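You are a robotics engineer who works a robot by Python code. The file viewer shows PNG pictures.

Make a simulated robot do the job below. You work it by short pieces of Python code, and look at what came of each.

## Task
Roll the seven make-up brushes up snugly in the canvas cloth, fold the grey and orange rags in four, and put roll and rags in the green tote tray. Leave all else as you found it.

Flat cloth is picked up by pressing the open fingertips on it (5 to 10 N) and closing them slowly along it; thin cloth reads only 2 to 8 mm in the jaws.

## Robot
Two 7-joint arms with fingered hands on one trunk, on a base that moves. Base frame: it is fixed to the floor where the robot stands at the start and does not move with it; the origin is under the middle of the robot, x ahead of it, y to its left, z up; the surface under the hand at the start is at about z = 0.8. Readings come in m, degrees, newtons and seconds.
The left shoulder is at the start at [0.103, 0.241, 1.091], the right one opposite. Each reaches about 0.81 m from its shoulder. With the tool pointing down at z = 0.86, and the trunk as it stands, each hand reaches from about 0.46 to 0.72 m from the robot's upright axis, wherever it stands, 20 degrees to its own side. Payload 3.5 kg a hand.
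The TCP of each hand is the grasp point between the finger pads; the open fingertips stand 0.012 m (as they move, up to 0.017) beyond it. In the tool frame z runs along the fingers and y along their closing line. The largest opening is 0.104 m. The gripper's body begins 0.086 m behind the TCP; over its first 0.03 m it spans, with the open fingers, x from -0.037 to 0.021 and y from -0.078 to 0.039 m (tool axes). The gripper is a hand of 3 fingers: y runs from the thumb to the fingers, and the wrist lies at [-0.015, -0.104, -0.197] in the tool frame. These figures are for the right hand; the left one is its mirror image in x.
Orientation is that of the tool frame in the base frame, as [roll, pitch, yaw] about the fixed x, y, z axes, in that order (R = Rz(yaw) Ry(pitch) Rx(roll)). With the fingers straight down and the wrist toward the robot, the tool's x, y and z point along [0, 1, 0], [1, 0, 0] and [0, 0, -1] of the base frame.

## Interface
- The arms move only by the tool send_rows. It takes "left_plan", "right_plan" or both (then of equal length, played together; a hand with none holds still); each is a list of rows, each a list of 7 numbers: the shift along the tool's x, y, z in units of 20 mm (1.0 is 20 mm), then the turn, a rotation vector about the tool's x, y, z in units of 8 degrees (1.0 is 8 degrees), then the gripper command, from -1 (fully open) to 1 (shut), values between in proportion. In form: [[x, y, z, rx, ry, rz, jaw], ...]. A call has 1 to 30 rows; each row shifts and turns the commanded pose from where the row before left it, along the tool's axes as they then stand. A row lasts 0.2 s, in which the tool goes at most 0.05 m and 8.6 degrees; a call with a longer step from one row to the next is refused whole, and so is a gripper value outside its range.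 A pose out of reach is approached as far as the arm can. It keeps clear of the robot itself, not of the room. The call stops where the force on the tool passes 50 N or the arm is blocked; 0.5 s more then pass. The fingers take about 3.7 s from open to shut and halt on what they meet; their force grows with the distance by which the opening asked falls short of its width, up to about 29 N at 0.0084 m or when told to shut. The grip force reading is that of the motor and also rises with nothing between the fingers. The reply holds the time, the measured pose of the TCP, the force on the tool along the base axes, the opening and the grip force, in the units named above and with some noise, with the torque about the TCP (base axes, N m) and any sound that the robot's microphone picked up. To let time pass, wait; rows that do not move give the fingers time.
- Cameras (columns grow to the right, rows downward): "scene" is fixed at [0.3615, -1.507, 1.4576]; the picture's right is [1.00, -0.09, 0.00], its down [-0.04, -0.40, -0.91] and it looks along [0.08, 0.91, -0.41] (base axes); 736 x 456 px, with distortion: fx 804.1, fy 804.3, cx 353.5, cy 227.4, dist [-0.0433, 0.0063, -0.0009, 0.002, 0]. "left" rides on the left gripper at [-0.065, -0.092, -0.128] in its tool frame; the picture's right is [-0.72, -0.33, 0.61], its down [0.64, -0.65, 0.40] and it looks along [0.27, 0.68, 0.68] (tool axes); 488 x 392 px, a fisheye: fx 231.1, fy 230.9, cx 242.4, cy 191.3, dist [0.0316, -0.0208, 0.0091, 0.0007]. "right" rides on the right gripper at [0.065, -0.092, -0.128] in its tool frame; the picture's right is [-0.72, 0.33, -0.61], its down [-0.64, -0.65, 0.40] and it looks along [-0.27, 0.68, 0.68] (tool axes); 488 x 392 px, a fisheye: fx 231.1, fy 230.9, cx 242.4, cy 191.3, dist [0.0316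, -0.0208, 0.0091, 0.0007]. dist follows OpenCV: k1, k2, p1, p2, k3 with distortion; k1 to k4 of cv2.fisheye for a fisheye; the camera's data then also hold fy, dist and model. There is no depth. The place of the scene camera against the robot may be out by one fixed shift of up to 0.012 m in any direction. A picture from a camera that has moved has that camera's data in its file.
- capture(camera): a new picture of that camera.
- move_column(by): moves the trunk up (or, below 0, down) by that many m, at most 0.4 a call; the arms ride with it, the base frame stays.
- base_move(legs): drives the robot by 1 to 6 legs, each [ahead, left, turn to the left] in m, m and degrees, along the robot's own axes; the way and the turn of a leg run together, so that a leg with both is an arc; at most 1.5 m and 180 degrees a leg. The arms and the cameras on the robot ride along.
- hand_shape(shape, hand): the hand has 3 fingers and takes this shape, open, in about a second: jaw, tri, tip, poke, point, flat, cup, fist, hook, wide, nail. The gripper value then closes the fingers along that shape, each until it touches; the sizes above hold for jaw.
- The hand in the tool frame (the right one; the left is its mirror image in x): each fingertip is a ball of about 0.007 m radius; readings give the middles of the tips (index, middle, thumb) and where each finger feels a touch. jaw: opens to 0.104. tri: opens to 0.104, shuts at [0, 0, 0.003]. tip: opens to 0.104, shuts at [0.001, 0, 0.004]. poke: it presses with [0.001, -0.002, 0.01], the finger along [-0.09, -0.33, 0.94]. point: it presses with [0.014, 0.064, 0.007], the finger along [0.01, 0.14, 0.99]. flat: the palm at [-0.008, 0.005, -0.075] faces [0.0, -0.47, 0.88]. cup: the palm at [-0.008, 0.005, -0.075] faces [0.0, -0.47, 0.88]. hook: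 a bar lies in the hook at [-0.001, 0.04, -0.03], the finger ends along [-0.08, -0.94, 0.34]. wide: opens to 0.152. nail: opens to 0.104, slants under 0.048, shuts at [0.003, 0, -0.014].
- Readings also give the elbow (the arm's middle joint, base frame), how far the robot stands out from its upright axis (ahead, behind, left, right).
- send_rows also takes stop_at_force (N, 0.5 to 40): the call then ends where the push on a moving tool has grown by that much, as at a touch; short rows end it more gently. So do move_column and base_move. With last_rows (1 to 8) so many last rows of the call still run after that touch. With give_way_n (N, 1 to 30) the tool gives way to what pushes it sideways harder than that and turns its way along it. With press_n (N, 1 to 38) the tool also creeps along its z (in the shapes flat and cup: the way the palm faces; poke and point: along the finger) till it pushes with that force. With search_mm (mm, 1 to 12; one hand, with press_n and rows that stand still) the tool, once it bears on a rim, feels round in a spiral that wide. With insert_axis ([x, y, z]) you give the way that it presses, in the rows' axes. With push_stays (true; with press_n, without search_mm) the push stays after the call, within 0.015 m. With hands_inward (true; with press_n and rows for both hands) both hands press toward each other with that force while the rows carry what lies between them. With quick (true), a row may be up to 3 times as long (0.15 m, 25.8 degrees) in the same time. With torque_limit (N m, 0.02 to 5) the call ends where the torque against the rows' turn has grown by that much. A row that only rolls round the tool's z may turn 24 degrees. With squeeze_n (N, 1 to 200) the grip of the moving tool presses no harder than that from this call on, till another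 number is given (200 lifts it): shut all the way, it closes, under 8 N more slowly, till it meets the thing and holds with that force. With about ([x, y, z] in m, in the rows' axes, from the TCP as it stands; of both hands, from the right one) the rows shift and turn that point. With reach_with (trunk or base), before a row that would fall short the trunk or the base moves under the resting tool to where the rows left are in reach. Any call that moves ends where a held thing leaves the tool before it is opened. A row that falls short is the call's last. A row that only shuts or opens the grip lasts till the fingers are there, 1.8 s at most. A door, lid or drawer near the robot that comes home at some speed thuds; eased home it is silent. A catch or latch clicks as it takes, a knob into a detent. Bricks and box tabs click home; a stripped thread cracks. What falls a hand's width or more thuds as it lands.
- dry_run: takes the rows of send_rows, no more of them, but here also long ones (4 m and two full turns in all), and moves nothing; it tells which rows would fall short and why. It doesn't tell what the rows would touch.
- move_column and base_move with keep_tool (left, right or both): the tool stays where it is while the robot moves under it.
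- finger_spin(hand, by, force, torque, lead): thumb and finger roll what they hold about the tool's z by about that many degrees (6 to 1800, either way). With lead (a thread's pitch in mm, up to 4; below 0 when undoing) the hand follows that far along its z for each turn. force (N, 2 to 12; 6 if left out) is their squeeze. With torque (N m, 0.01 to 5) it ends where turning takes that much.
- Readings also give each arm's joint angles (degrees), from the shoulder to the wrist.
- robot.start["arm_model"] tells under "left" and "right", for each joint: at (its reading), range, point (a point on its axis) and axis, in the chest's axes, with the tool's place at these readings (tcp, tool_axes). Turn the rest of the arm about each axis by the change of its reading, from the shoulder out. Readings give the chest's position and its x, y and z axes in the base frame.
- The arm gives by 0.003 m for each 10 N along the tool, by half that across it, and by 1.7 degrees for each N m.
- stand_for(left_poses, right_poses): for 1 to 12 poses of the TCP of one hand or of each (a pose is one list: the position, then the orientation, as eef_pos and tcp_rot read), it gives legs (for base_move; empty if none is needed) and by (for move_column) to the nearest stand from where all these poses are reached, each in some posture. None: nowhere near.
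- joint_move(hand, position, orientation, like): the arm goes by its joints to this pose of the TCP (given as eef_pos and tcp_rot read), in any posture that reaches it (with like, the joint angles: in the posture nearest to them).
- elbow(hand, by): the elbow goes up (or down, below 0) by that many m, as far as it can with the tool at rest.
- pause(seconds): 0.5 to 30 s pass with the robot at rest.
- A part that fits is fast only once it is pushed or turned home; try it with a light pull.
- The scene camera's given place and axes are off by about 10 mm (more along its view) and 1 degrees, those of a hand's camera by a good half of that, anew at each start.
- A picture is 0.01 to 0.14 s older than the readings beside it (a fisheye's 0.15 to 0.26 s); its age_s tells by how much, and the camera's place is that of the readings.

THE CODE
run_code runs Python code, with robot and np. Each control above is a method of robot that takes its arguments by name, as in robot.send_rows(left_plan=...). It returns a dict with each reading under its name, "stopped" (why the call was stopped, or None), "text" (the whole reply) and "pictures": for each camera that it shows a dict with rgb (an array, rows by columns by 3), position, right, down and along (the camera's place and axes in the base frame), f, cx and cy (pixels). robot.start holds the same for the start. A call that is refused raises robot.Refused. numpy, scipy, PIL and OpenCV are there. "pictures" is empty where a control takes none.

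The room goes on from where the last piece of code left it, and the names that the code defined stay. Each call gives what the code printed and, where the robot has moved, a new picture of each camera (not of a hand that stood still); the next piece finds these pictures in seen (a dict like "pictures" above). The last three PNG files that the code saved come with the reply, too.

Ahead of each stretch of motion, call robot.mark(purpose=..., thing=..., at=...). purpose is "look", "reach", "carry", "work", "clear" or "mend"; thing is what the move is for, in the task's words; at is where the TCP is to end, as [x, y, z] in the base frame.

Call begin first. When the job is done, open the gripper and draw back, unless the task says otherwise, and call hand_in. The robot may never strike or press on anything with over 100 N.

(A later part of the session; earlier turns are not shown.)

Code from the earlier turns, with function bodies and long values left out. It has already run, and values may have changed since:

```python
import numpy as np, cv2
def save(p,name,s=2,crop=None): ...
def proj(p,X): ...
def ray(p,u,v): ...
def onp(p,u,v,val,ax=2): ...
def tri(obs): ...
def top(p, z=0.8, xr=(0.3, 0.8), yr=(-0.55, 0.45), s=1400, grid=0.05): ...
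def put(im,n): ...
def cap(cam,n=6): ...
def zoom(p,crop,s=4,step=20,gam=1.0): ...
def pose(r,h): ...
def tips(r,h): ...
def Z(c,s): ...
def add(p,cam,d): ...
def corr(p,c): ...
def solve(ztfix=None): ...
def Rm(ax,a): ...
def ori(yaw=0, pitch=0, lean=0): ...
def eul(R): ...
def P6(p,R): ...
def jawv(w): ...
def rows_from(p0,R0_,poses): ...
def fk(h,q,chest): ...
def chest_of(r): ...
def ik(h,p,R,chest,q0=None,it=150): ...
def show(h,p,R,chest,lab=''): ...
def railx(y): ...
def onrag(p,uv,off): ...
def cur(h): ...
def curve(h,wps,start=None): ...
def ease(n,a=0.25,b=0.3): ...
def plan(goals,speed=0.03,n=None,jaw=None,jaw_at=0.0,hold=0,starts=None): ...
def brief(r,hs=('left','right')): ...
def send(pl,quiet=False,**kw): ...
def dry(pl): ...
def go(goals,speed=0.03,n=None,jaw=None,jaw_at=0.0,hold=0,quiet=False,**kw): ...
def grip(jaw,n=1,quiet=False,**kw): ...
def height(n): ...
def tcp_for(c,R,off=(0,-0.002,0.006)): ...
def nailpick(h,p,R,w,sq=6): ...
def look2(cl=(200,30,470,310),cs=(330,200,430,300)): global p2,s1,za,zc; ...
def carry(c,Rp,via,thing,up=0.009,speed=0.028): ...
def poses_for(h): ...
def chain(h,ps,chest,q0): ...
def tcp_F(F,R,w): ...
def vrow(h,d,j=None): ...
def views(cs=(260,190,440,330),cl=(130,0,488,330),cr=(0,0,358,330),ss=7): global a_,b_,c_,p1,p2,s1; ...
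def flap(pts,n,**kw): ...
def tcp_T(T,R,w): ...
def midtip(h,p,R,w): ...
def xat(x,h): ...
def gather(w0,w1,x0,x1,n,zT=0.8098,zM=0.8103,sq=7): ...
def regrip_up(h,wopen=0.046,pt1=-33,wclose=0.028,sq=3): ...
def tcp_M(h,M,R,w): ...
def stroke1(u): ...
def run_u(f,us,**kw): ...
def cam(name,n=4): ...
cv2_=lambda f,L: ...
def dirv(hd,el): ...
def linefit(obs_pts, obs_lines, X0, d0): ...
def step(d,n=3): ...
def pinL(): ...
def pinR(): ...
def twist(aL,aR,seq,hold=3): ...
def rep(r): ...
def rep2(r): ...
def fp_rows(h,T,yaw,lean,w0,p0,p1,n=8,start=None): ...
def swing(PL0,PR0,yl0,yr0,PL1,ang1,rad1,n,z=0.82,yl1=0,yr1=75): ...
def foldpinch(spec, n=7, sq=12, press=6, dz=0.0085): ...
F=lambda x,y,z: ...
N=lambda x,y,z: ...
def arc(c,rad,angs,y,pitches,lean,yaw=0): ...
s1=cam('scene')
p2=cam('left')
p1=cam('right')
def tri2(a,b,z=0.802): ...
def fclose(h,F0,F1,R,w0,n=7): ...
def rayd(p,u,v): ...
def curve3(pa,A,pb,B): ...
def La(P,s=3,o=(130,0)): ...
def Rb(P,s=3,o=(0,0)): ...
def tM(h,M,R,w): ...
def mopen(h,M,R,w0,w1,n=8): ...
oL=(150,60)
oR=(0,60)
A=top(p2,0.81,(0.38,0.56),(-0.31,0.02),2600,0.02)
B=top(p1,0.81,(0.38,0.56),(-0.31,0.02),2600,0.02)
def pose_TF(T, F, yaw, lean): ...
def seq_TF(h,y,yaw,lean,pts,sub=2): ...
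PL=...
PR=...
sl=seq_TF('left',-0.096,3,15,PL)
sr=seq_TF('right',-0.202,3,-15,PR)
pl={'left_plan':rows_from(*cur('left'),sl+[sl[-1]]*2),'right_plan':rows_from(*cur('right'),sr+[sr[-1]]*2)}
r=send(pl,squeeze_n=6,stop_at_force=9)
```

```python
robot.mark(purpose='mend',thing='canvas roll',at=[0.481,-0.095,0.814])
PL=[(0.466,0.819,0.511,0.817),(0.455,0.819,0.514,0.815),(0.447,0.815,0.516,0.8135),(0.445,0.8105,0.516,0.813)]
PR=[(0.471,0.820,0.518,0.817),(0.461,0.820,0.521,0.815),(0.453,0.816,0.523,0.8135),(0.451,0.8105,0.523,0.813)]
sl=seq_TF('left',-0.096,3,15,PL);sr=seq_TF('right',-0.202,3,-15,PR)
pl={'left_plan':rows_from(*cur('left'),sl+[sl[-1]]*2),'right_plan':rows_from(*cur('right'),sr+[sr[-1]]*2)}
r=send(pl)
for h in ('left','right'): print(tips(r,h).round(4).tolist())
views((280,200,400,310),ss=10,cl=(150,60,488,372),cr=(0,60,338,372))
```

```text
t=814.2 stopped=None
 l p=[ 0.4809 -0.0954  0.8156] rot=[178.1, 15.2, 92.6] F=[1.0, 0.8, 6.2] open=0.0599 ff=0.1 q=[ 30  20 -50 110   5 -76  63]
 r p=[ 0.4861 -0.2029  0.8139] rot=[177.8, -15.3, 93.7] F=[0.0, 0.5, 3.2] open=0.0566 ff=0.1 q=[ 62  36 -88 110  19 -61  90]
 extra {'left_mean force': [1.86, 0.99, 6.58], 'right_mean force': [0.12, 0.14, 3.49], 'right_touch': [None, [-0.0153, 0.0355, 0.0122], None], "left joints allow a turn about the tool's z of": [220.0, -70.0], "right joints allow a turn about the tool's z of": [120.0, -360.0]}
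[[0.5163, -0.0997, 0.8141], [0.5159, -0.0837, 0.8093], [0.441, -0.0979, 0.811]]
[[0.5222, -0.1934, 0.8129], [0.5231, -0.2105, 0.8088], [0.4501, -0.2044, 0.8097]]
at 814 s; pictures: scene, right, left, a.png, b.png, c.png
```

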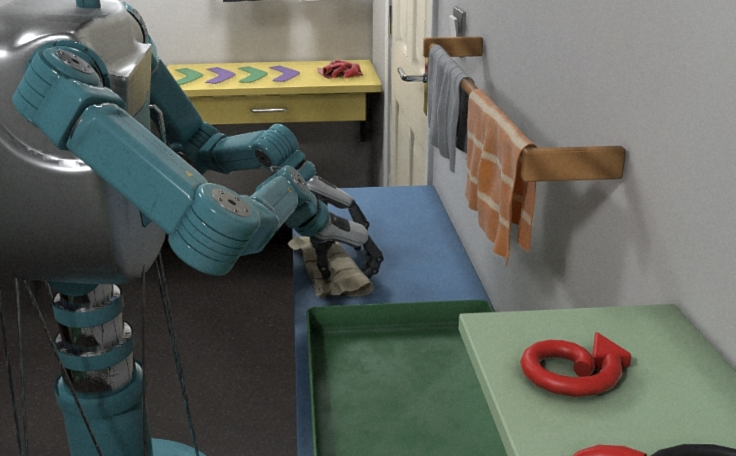

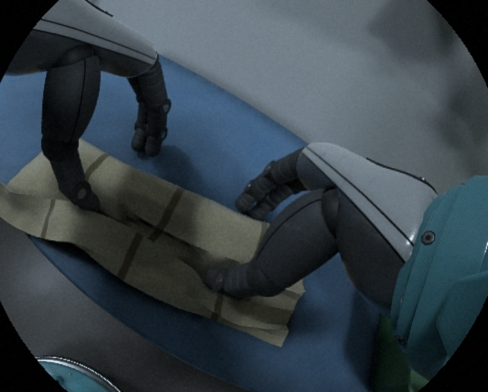

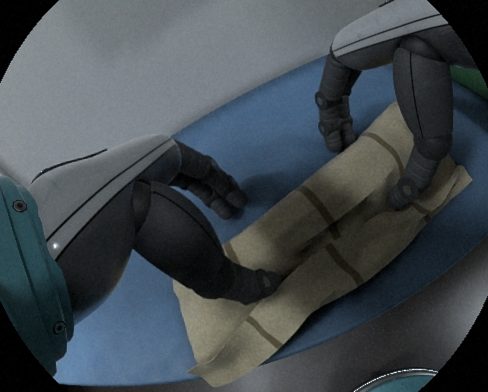

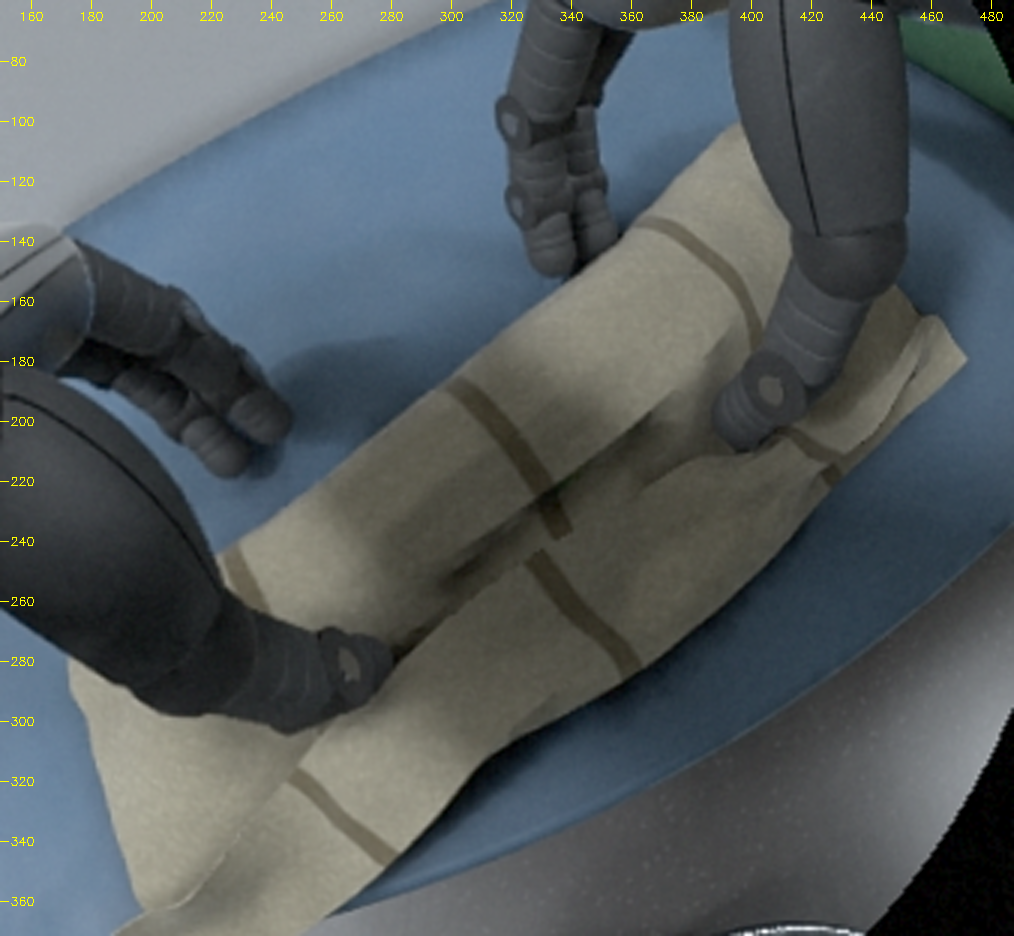

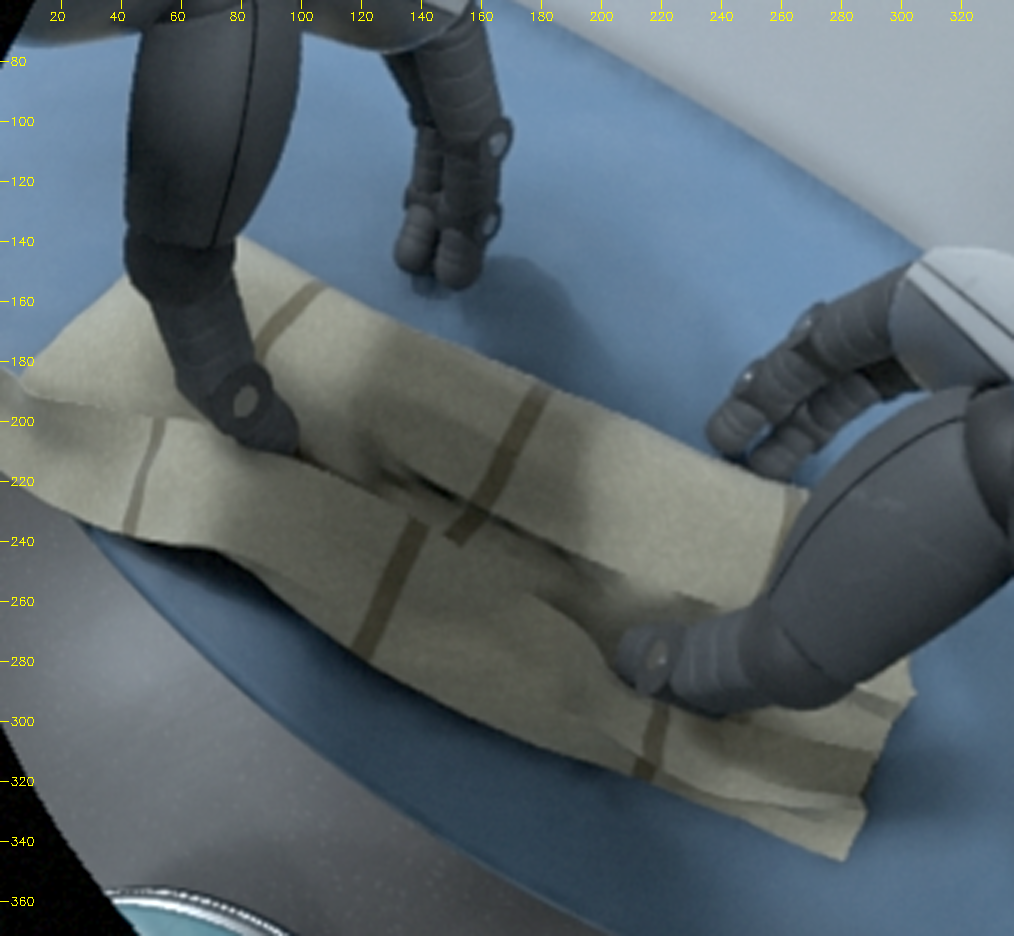

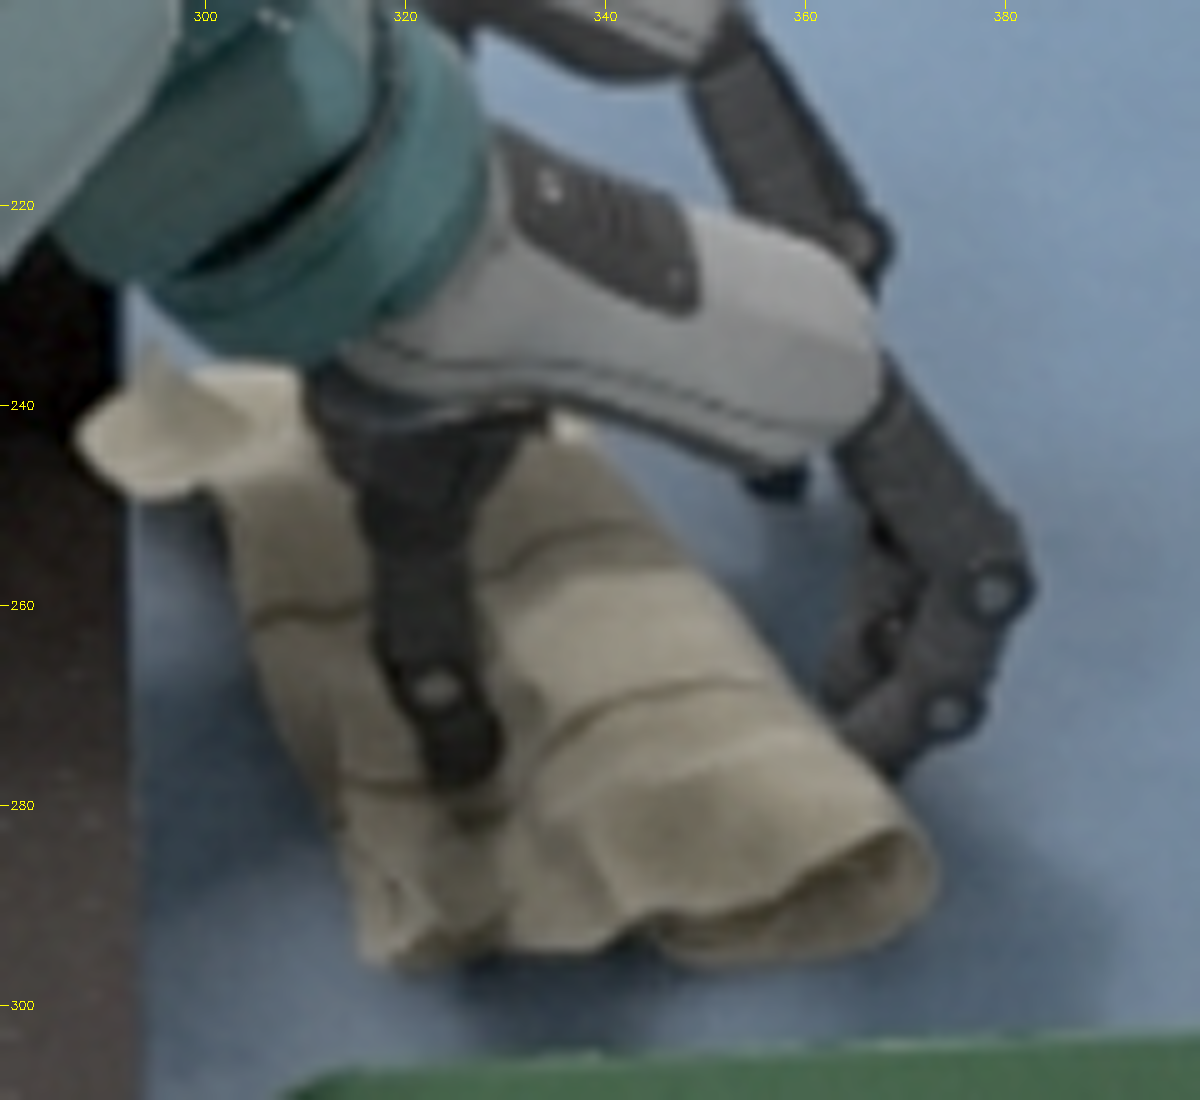

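```python
PL=[(0.443,0.8115,0.516,0.8135),(0.450,0.8118,0.515,0.8135),(0.457,0.8118,0.513,0.8135),(0.462,0.8118,0.511,0.8135)]
PR=[(0.450,0.8105,0.523,0.8135),(0.455,0.8108,0.521,0.8135),(0.460,0.8110,0.518,0.8135),(0.464,0.8112,0.515,0.8135)]
sl=seq_TF('left',-0.096,3,15,PL);sr=seq_TF('right',-0.202,3,-15,PR)
pl={'left_plan':rows_from(*cur('left'),sl+[sl[-1]]*2),'right_plan':rows_from(*cur('right'),sr+[sr[-1]]*2)}
r=send(pl,squeeze_n=5)
for h in ('left','right'): print(tips(r,h).round(4).tolist())
views((280,200,400,310),ss=10,cl=(150,60,488,372),cr=(0,60,338,372))
```

```text
t=816.5 stopped=None
 l p=[ 0.4854 -0.0959  0.8195] rot=[177.5, 15.4, 92.2] F=[-2.3, 1.3, 11.2] open=0.0340 ff=3.2 q=[ 31  20 -49 110   5 -75  63]
 r p=[ 0.4894 -0.2032  0.8173] rot=[177.1, -14.8, 93.9] F=[0.1, 0.2, 7.1] open=0.0403 ff=4.9 q=[ 63  36 -88 110  19 -62  90]
 extra {'left_mean force': [-1.19, 1.65, 7.08], 'left_touch': [None, None, [0.0033, -0.0235, 0.01]], 'right_mean force': [0.5, -0.16, 5.76], 'right_touch': [[0.0043, 0.0245, 0.0093], None, [-0.001, -0.0198, 0.0079]], "left joints allow a turn about the tool's z of": [220.0, -70.0], "right joints allow a turn about the tool's z of": [120.0, -360.0]}
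[[0.5055, -0.102, 0.8186], [0.5075, -0.0856, 0.8132], [0.4643, -0.0998, 0.8176]]
[[0.5154, -0.1951, 0.8168], [0.5182, -0.2116, 0.8135], [0.4648, -0.2039, 0.8125]]
at 817 s; pictures: scene, right, left, a.png, b.png, c.png
```

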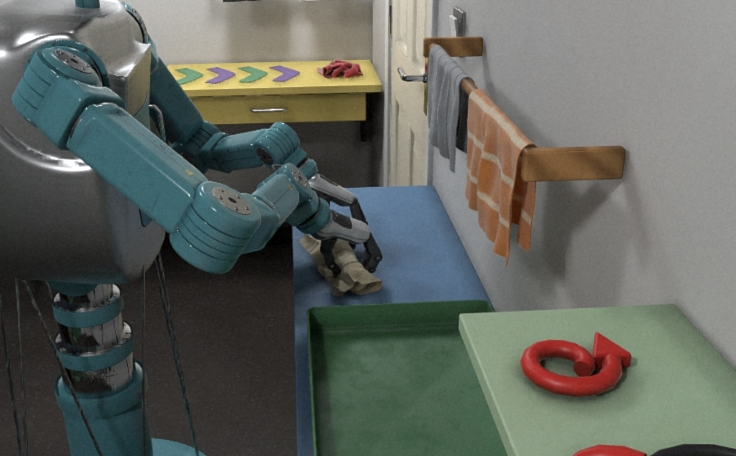

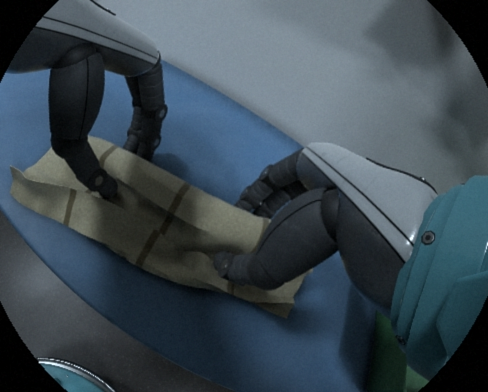

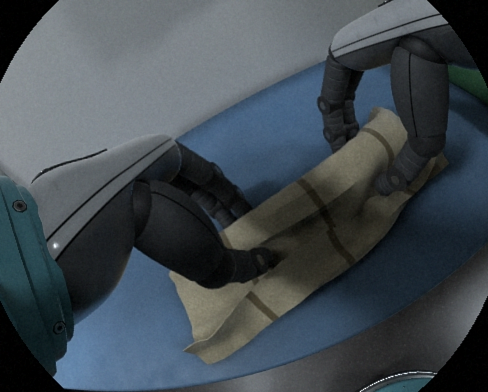

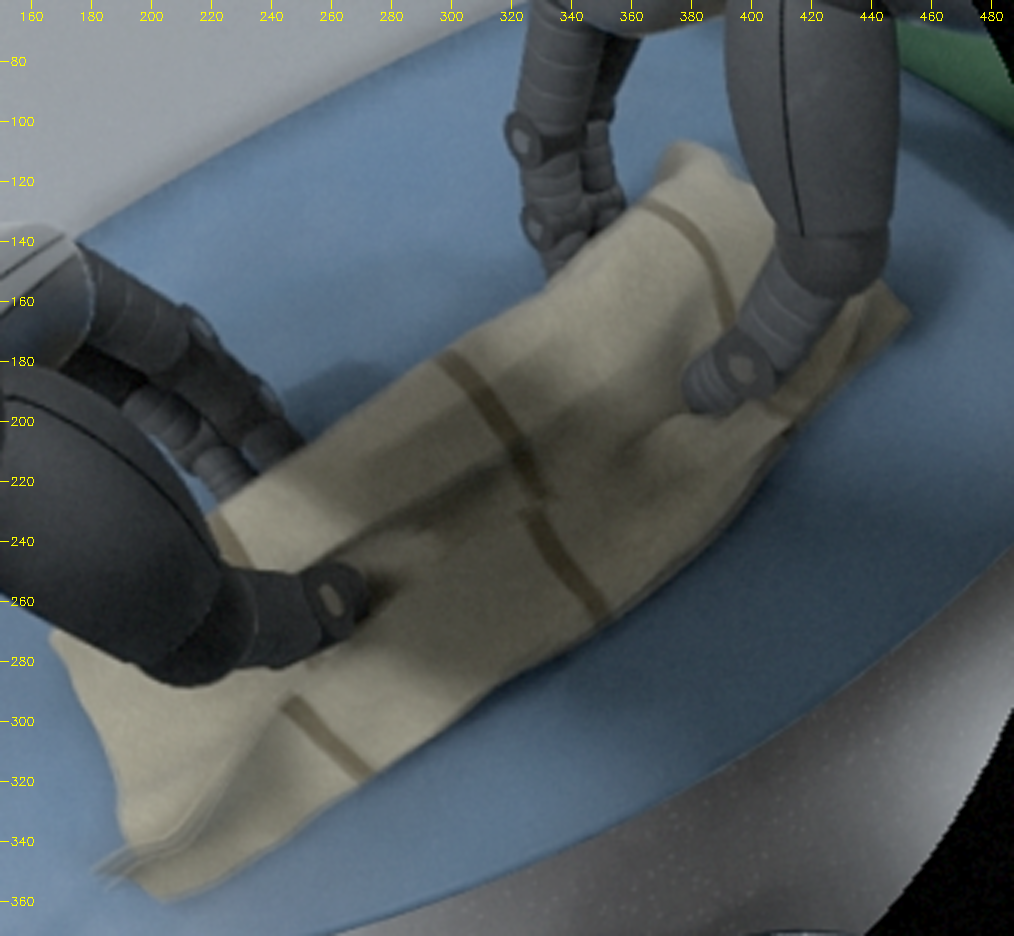

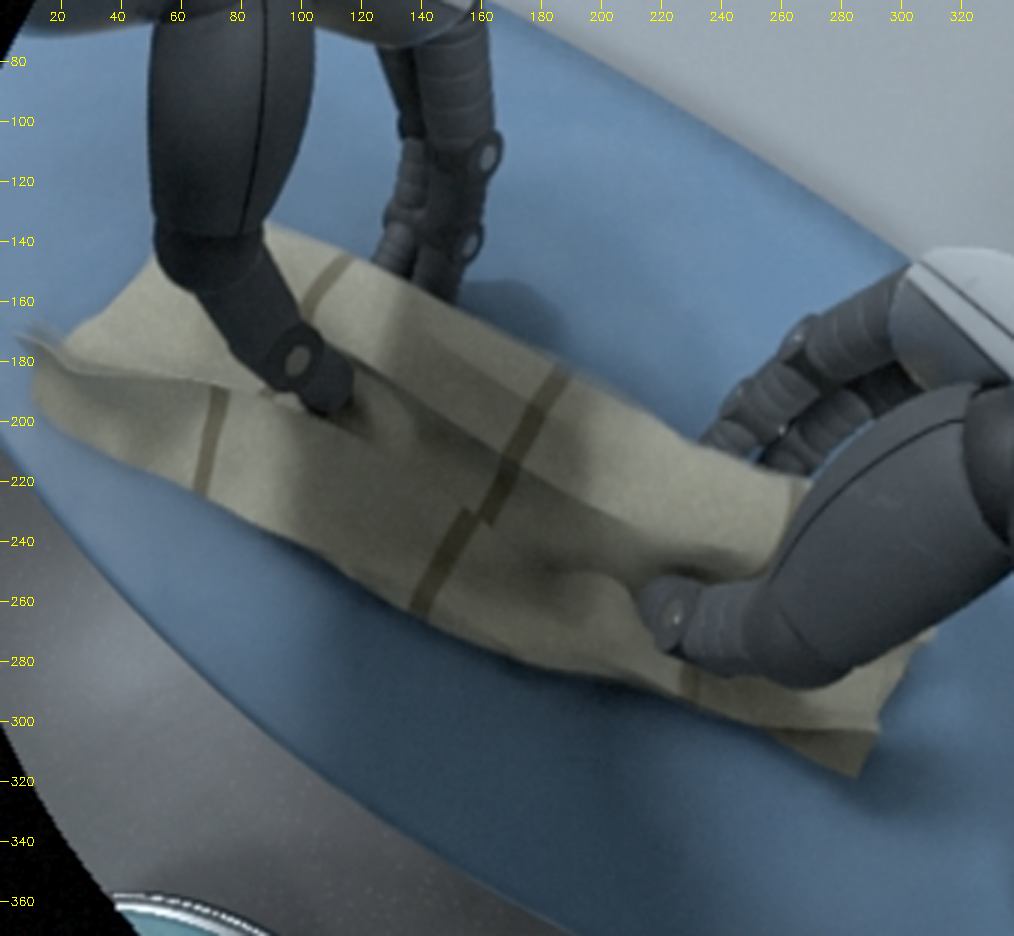

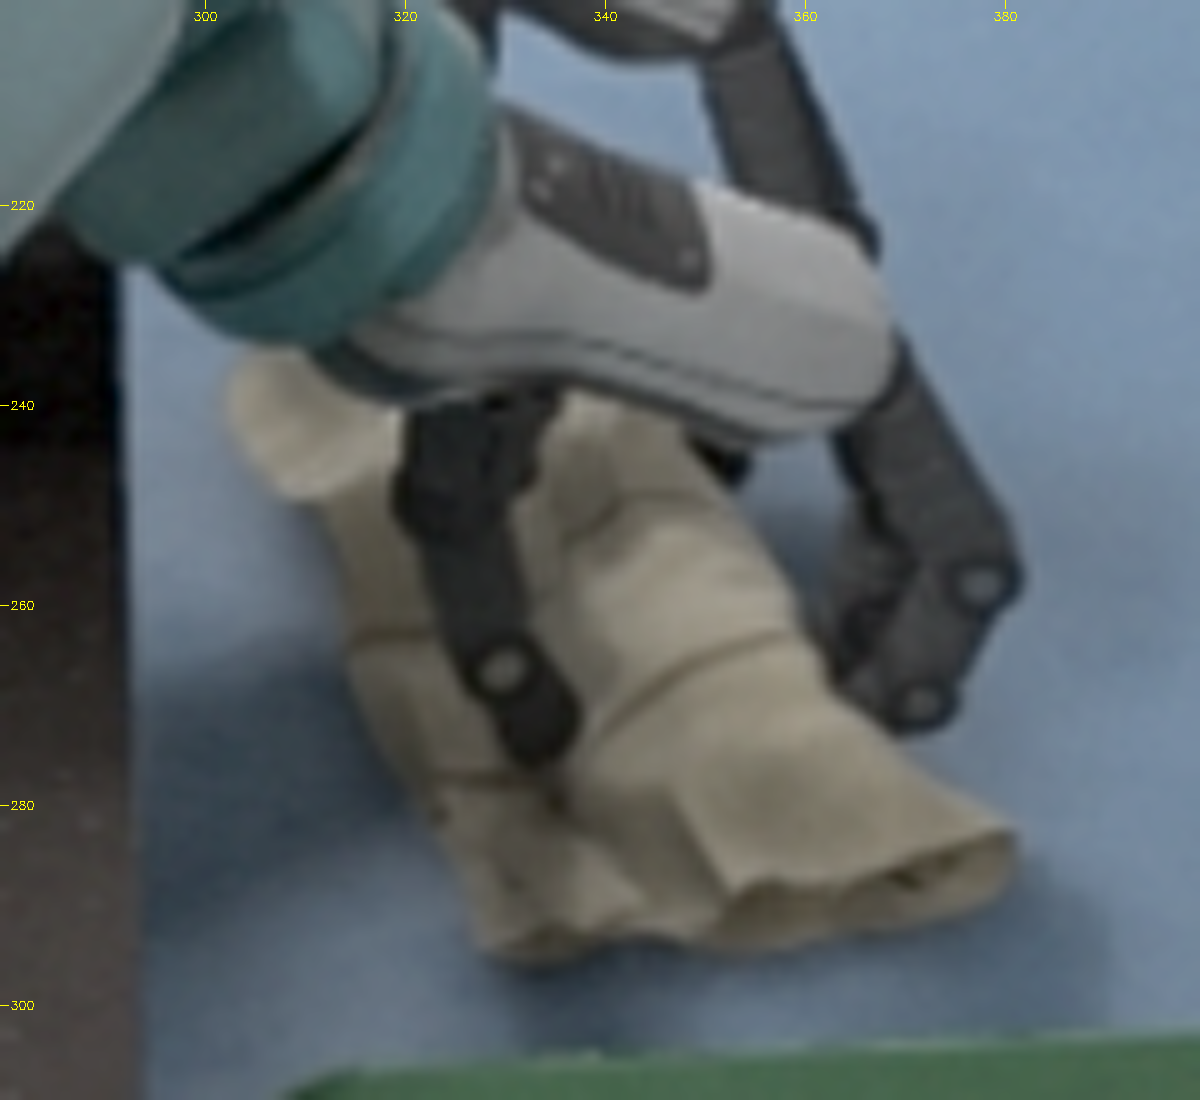

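```python
robot.mark(purpose='work',thing='canvas roll: tuck the loose end under',at=[0.52,-0.096,0.89])
RL=ori(3,-3,15);RR=ori(3,-3,-15)
r=go({'left':[([0.4865,-0.096,0.825],RL)],'right':[([0.490,-0.203,0.823],RR)]},n=4,jaw={'left':jawv(0.024),'right':jawv(0.028)},hold=2,squeeze_n=5)
for h in ('left','right'): print(tips(r,h).round(4).tolist())
if not r['stopped']:
    r=go({'left':[([0.495,-0.096,0.85],RL),([0.52,-0.096,0.885],ori(0,-3,15))],'right':[([0.498,-0.203,0.848],RR),([0.52,-0.203,0.883],ori(0,-3,-15))]},n=9,hold=2)
    for h in ('left','right'): print(tips(r,h).round(4).tolist())
views((290,180,420,310),ss=8,cl=(150,60,488,372),cr=(0,60,338,372))
```

```text
t=819.1 stopped=None
 l p=[ 0.487  -0.095   0.8206] rot=[176.8, 14.5, 92.0] F=[-0.6, 1.2, 3.3] open=0.0229 ff=1.4 q=[ 31  20 -50 110   4 -76  62]
 r p=[ 0.49   -0.2027  0.8202] rot=[177.1, -14.7, 93.3] F=[1.1, 1.2, 0.2] open=0.0285 ff=2.5 q=[ 63  36 -87 111  19 -63  90]
 extra {'left_mean force': [-0.45, 1.01, 3.1], 'right_mean force': [0.87, 1.12, 0.28], "left joints allow a turn about the tool's z of": [220.0, -70.0], "right joints allow a turn about the tool's z of": [120.0, -360.0]}
[[0.504, -0.1011, 0.8192], [0.5039, -0.0844, 0.8142], [0.4688, -0.0979, 0.8167]]
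[[0.5091, -0.1952, 0.8187], [0.5119, -0.2115, 0.8154], [0.4709, -0.2038, 0.8179]]
t=820.4 stopped=stopped in row 5 (left hand): the held thing left the tool; the commanded pose is now the measured one
 l p=[ 0.4971 -0.0962  0.8529] rot=[177.0, 14.9, 92.5] F=[0.4, 1.1, 0.3] open=0.0241 ff=0.1 q=[ 34  18 -48 112   7 -81  61]
 r p=[ 0.5004 -0.203   0.8524] rot=[177.1, -15.2, 93.9] F=[1.0, 1.7, 1.1] open=0.0263 ff=0.0 q=[ 67  37 -86 112  24 -64  88]
 extra {"left joints allow a turn about the tool's z of": [220.0, -60.0], "right joints allow a turn about the tool's z of": [120.0, -50.0], 'stopped in row 5 (left hand)': 'the held thing left the tool; the commanded pose is now the measured one'}
[[0.5172, -0.1014, 0.8511], [0.5163, -0.0856, 0.8484], [0.477, -0.0988, 0.8493]]
[[0.5213, -0.1945, 0.85], [0.5239, -0.2113, 0.847], [0.4798, -0.2038, 0.8488]]
at 821 s; pictures: scene, right, left, a.png, b.png, c.png
```

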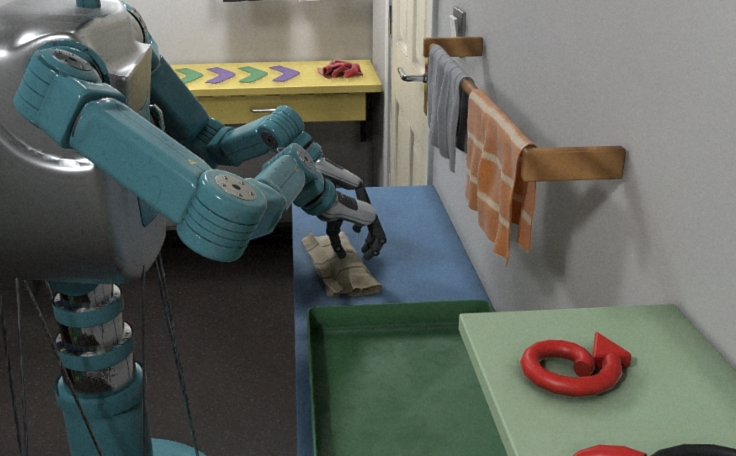

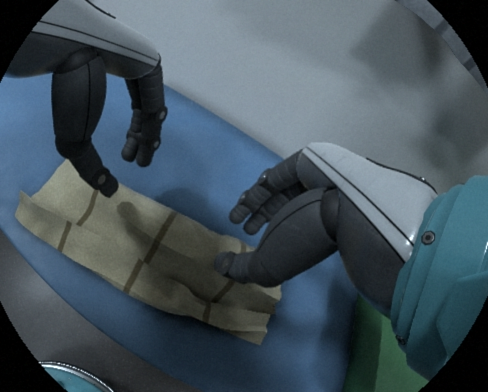

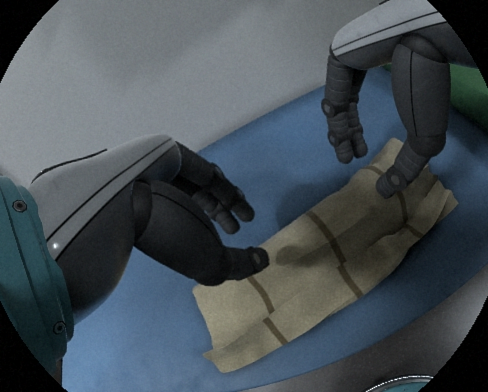

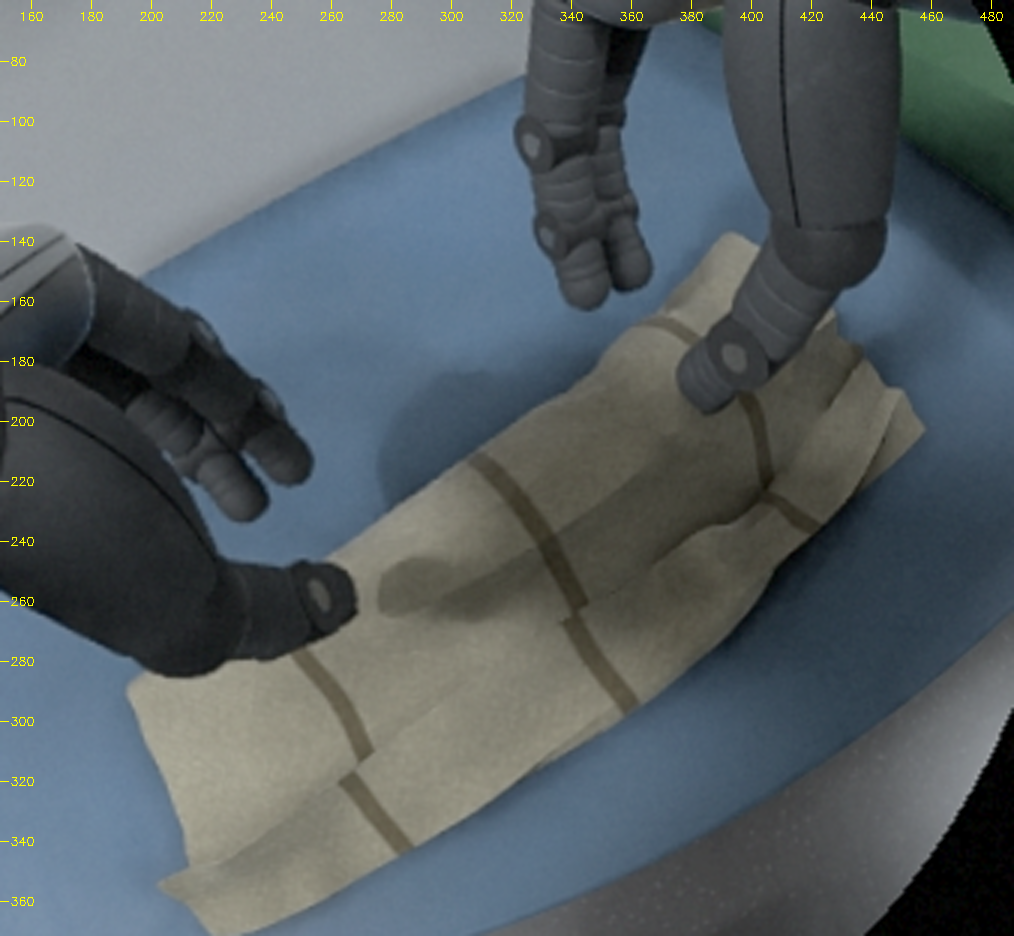

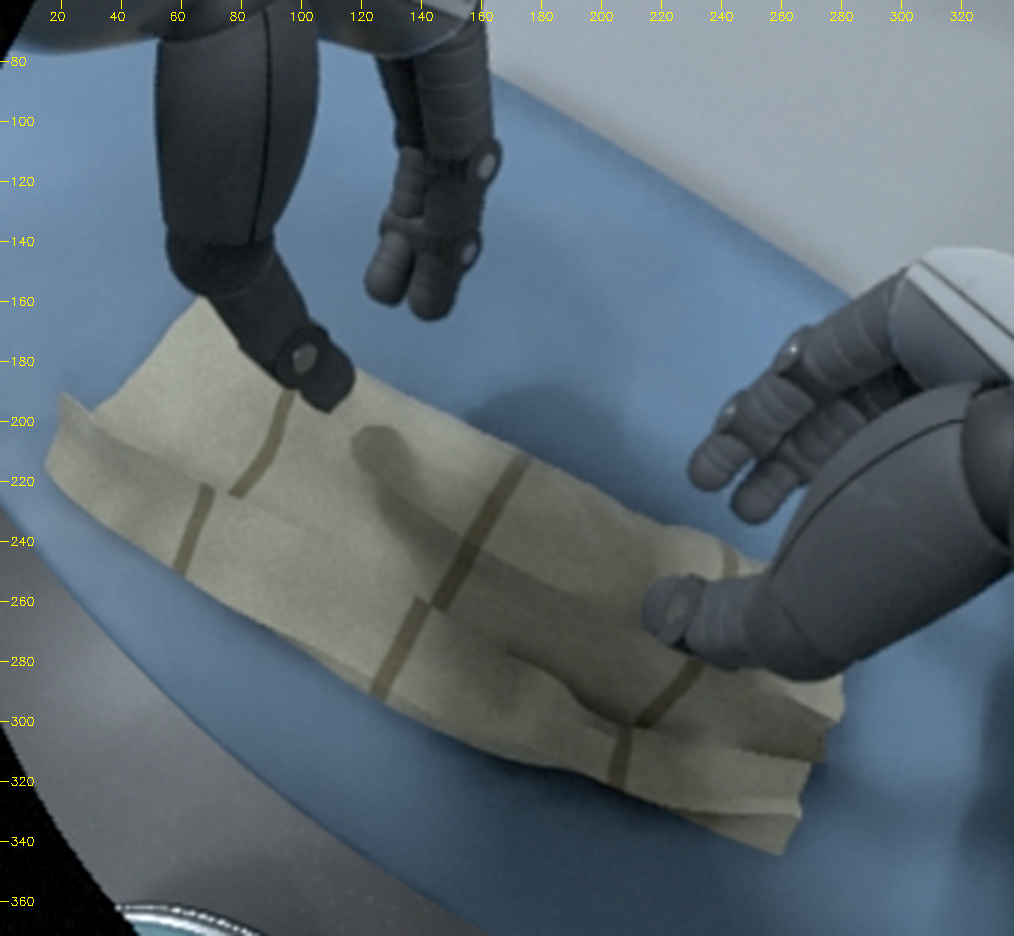

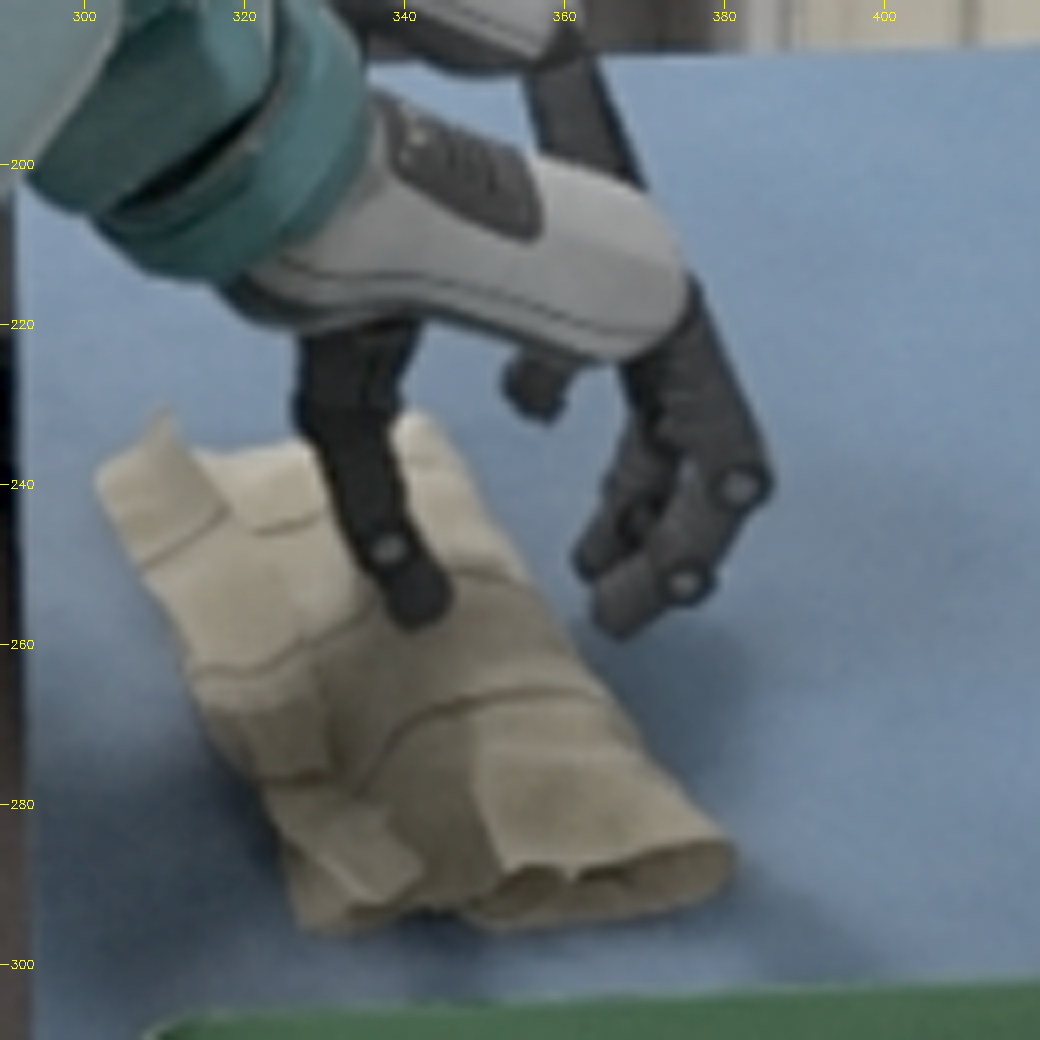

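```python
oL=(150,60);oR=(0,60)
print('mid main',curve3(p2,La([(477,457),(510,490),(540,530),(562,570),(578,606)],3,oL),p1,Rb([(523,458),(498,497),(472,543),(455,580),(438,610)],3,oR)).round(4))
print('mid hem',curve3(p2,La([(568,620),(595,662),(632,708)],3,oL),p1,Rb([(420,598),(400,645),(378,697)],3,oR)).round(4))
print('R main',curve3(p2,La([(755,405),(765,445),(768,488)],3,oL),p1,Rb([(700,662),(668,698),(642,725)],3,oR)).round(4))
print('R hem',curve3(p2,La([(765,495),(790,512),(820,530)],3,oL),p1,Rb([(626,728),(622,758),(618,790)],3,oR)).round(4))
print('L main',curve3(p2,La([(303,655),(335,690),(355,725),(366,754)],3,oL),p1,Rb([(288,392),(278,430),(262,465),(236,496)],3,oR)).round(4))
print('L hem',curve3(p2,La([(346,777),(375,812),(406,850)],3,oL),p1,Rb([(207,486),(195,530),(180,571)],3,oR)).round(4))
print('L corner',tri([(p2,*La([(158,885)],3,oL)[0]),(p1,*Rb([(62,393)],3,oR)[0])]))
print('R corner',tri([(p2,*La([(862,362)],3,oL)[0]),(p1,*Rb([(808,763)],3,oR)[0])]))
print('R ridge',tri([(p2,*La([(925,430)],3,oL)[0]),(p1,*Rb([(783,853)],3,oR)[0])]))
print('R front',tri([(p2,*La([(737,233)],3,oL)[0]),(s1,290+735/8,180+850/8)]))
A=top(p2,0.815,(0.38,0.56),(-0.31,0.02),2600,0.02);B=top(p1,0.815,(0.38,0.56),(-0.31,0.02),2600,0.02)
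put(np.hstack([A,B]),'a.png')
```

```text
mid main [[ 0.5106 -0.1475  0.823   0.0001]
 [ 0.4924 -0.1498  0.829   0.    ]
 [ 0.4788 -0.1512  0.8276  0.0001]
 [ 0.4699 -0.1519  0.8189  0.0001]
 [ 0.4625 -0.152   0.809   0.    ]]
mid hem [[ 0.458  -0.1472  0.8161  0.0001]
 [ 0.447  -0.1488  0.8081  0.    ]
 [ 0.4319 -0.1517  0.8056  0.    ]]
R main [[ 0.4793 -0.2213  0.8233  0.0001]
 [ 0.4716 -0.2202  0.8142  0.0001]
 [ 0.4661 -0.22    0.798   0.    ]]
R hem [[ 0.4614 -0.2138  0.8066  0.0011]
 [ 0.453  -0.2156  0.8089  0.    ]
 [ 0.4431 -0.218   0.8117  0.    ]]
L main [[ 0.4755 -0.0841  0.8314  0.0001]
 [ 0.4667 -0.0868  0.8226  0.    ]
 [ 0.4582 -0.0868  0.8151  0.0001]
 [ 0.4503 -0.0864  0.8129  0.    ]]
L hem [[ 0.4435 -0.0825  0.8234  0.0004]
 [ 0.4346 -0.084   0.8143  0.    ]
 [ 0.4234 -0.0865  0.8078  0.    ]]
L corner (array([ 0.4316, -0.0243,  0.8227]), [array([0.2, 0.8]), array([ 0.5, -0.5])])
R corner (array([ 0.4779, -0.2719,  0.8047]), [array([0.6, 0.8]), array([ 0.4, -0.9])])
R ridge (array([ 0.45  , -0.2784,  0.795 ]), [array([0.7, 0.9]), array([ 0.4, -1. ])])
R front (array([ 0.5424, -0.2715,  0.8137]), [array([-0.1, -0.1]), array([-0.1,  0. ])])
at 821 s; pictures: a.png
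```

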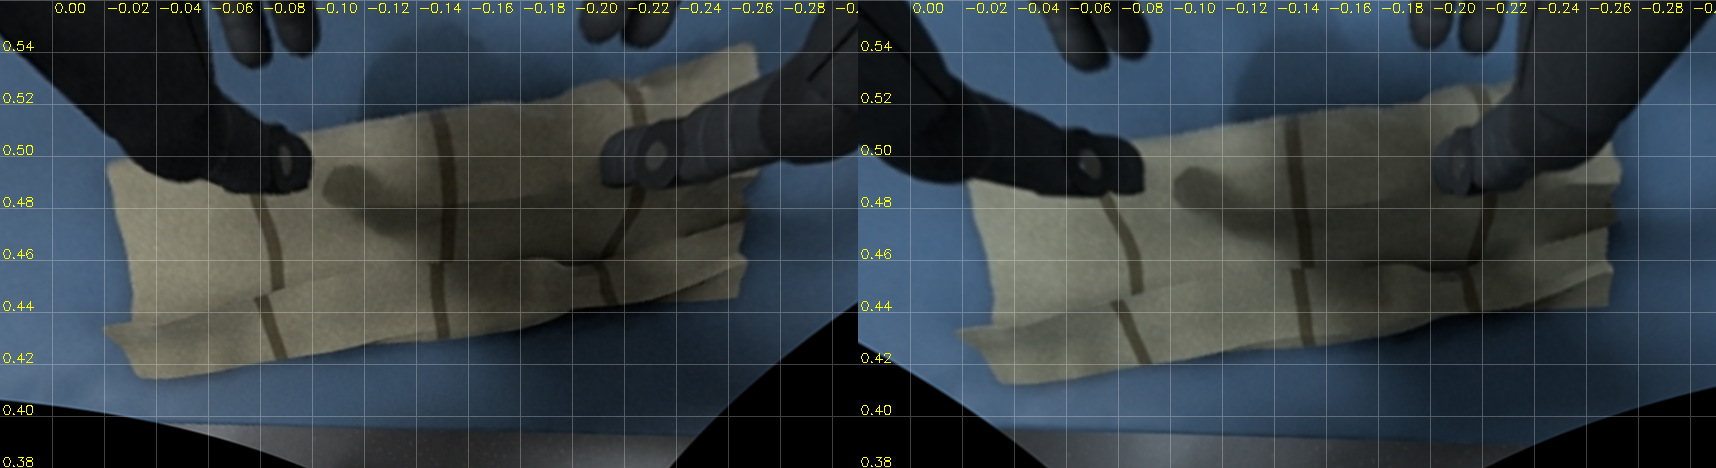

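```python
robot.mark(purpose='work',thing='canvas roll: open out the folded end',at=[0.37,-0.08,0.80])
w=0.10
RL=ori(0,-18,12);RR=ori(0,-18,-12)
def F2(P,R): return [(tcp_F(p,R,w),R) for p in P]
gl=F2([(0.49,-0.07,0.868),(0.465,-0.062,0.843),(0.4545,-0.062,0.824),(0.446,-0.062,0.8165)],RL)
gr=F2([(0.50,-0.19,0.868),(0.478,-0.182,0.843),(0.468,-0.182,0.824),(0.463,-0.182,0.815)],RR)
gl=[(cur('left')[0]+[-0.01,0.003,0.014],ori(2,-6,14))]+gl;gr=[(cur('right')[0]+[-0.01,0.002,0.014],ori(2,-6,-14))]+gr
pl=plan({'left':gl,'right':gr},n=16,jaw={'left':jawv(w),'right':jawv(w)},hold=1);print(dry(pl))
r=send(pl)
for h in ('left','right'): print(tips(r,h).round(4).tolist())
views((270,200,400,310),ss=9,cl=(150,40,488,352),cr=(0,40,338,352))
```

```text
17 rows: every row is in reach
left fingertips at the last pose, as now bent (base frame): [[0.41, -0.068, 0.806], [0.41, -0.051, 0.803], [0.373, -0.062, 0.793]]
right fingertips at the last pose, as now bent (base frame): [[0.429, -0.176, 0.805], [0.431, -0.193, 0.802], [0.388, -0.182, 0.791]]
every row is in reach
left fingertips at the last pose, as now bent (base frame): [[0.41, -0.068, 0.806], [0.41, -0.051, 0.803], [0.373, -0.062, 0.793]]
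right fingertips at the last pose, as now bent (base frame): [[0.429, -0.176, 0.805], [0.431, -0.193, 0.802], [0.388, -0.182, 0.791]]
t=825.1 stopped=None
 l p=[ 0.3906 -0.0606  0.803 ] rot=[161.5, 11.2, 86.5] F=[0.7, 2.4, 3.0] open=0.0955 ff=0.2 q=[ 10  32 -57 127 -27 -66  73]
 r p=[ 0.408  -0.1823  0.8029] rot=[161.2, -11.7, 93.8] F=[0.8, -0.4, 6.1] open=0.0973 ff=0.0 q=[ 51  32 -99 121 -19 -82 105]
 extra {'right_touch': [None, [-0.0154, 0.0627, 0.0117], None], "left joints allow a turn about the tool's z of": [110.0, -60.0], "right joints allow a turn about the tool's z of": [80.0, -350.0]}
[[0.4444, -0.067, 0.8183], [0.4483, -0.05, 0.8159], [0.3359, -0.0612, 0.7833]]
[[0.4619, -0.1761, 0.8182], [0.4658, -0.1929, 0.8162], [0.3541, -0.1823, 0.782]]
at 826 s; pictures: scene, right, left, a.png, b.png, c.png
```

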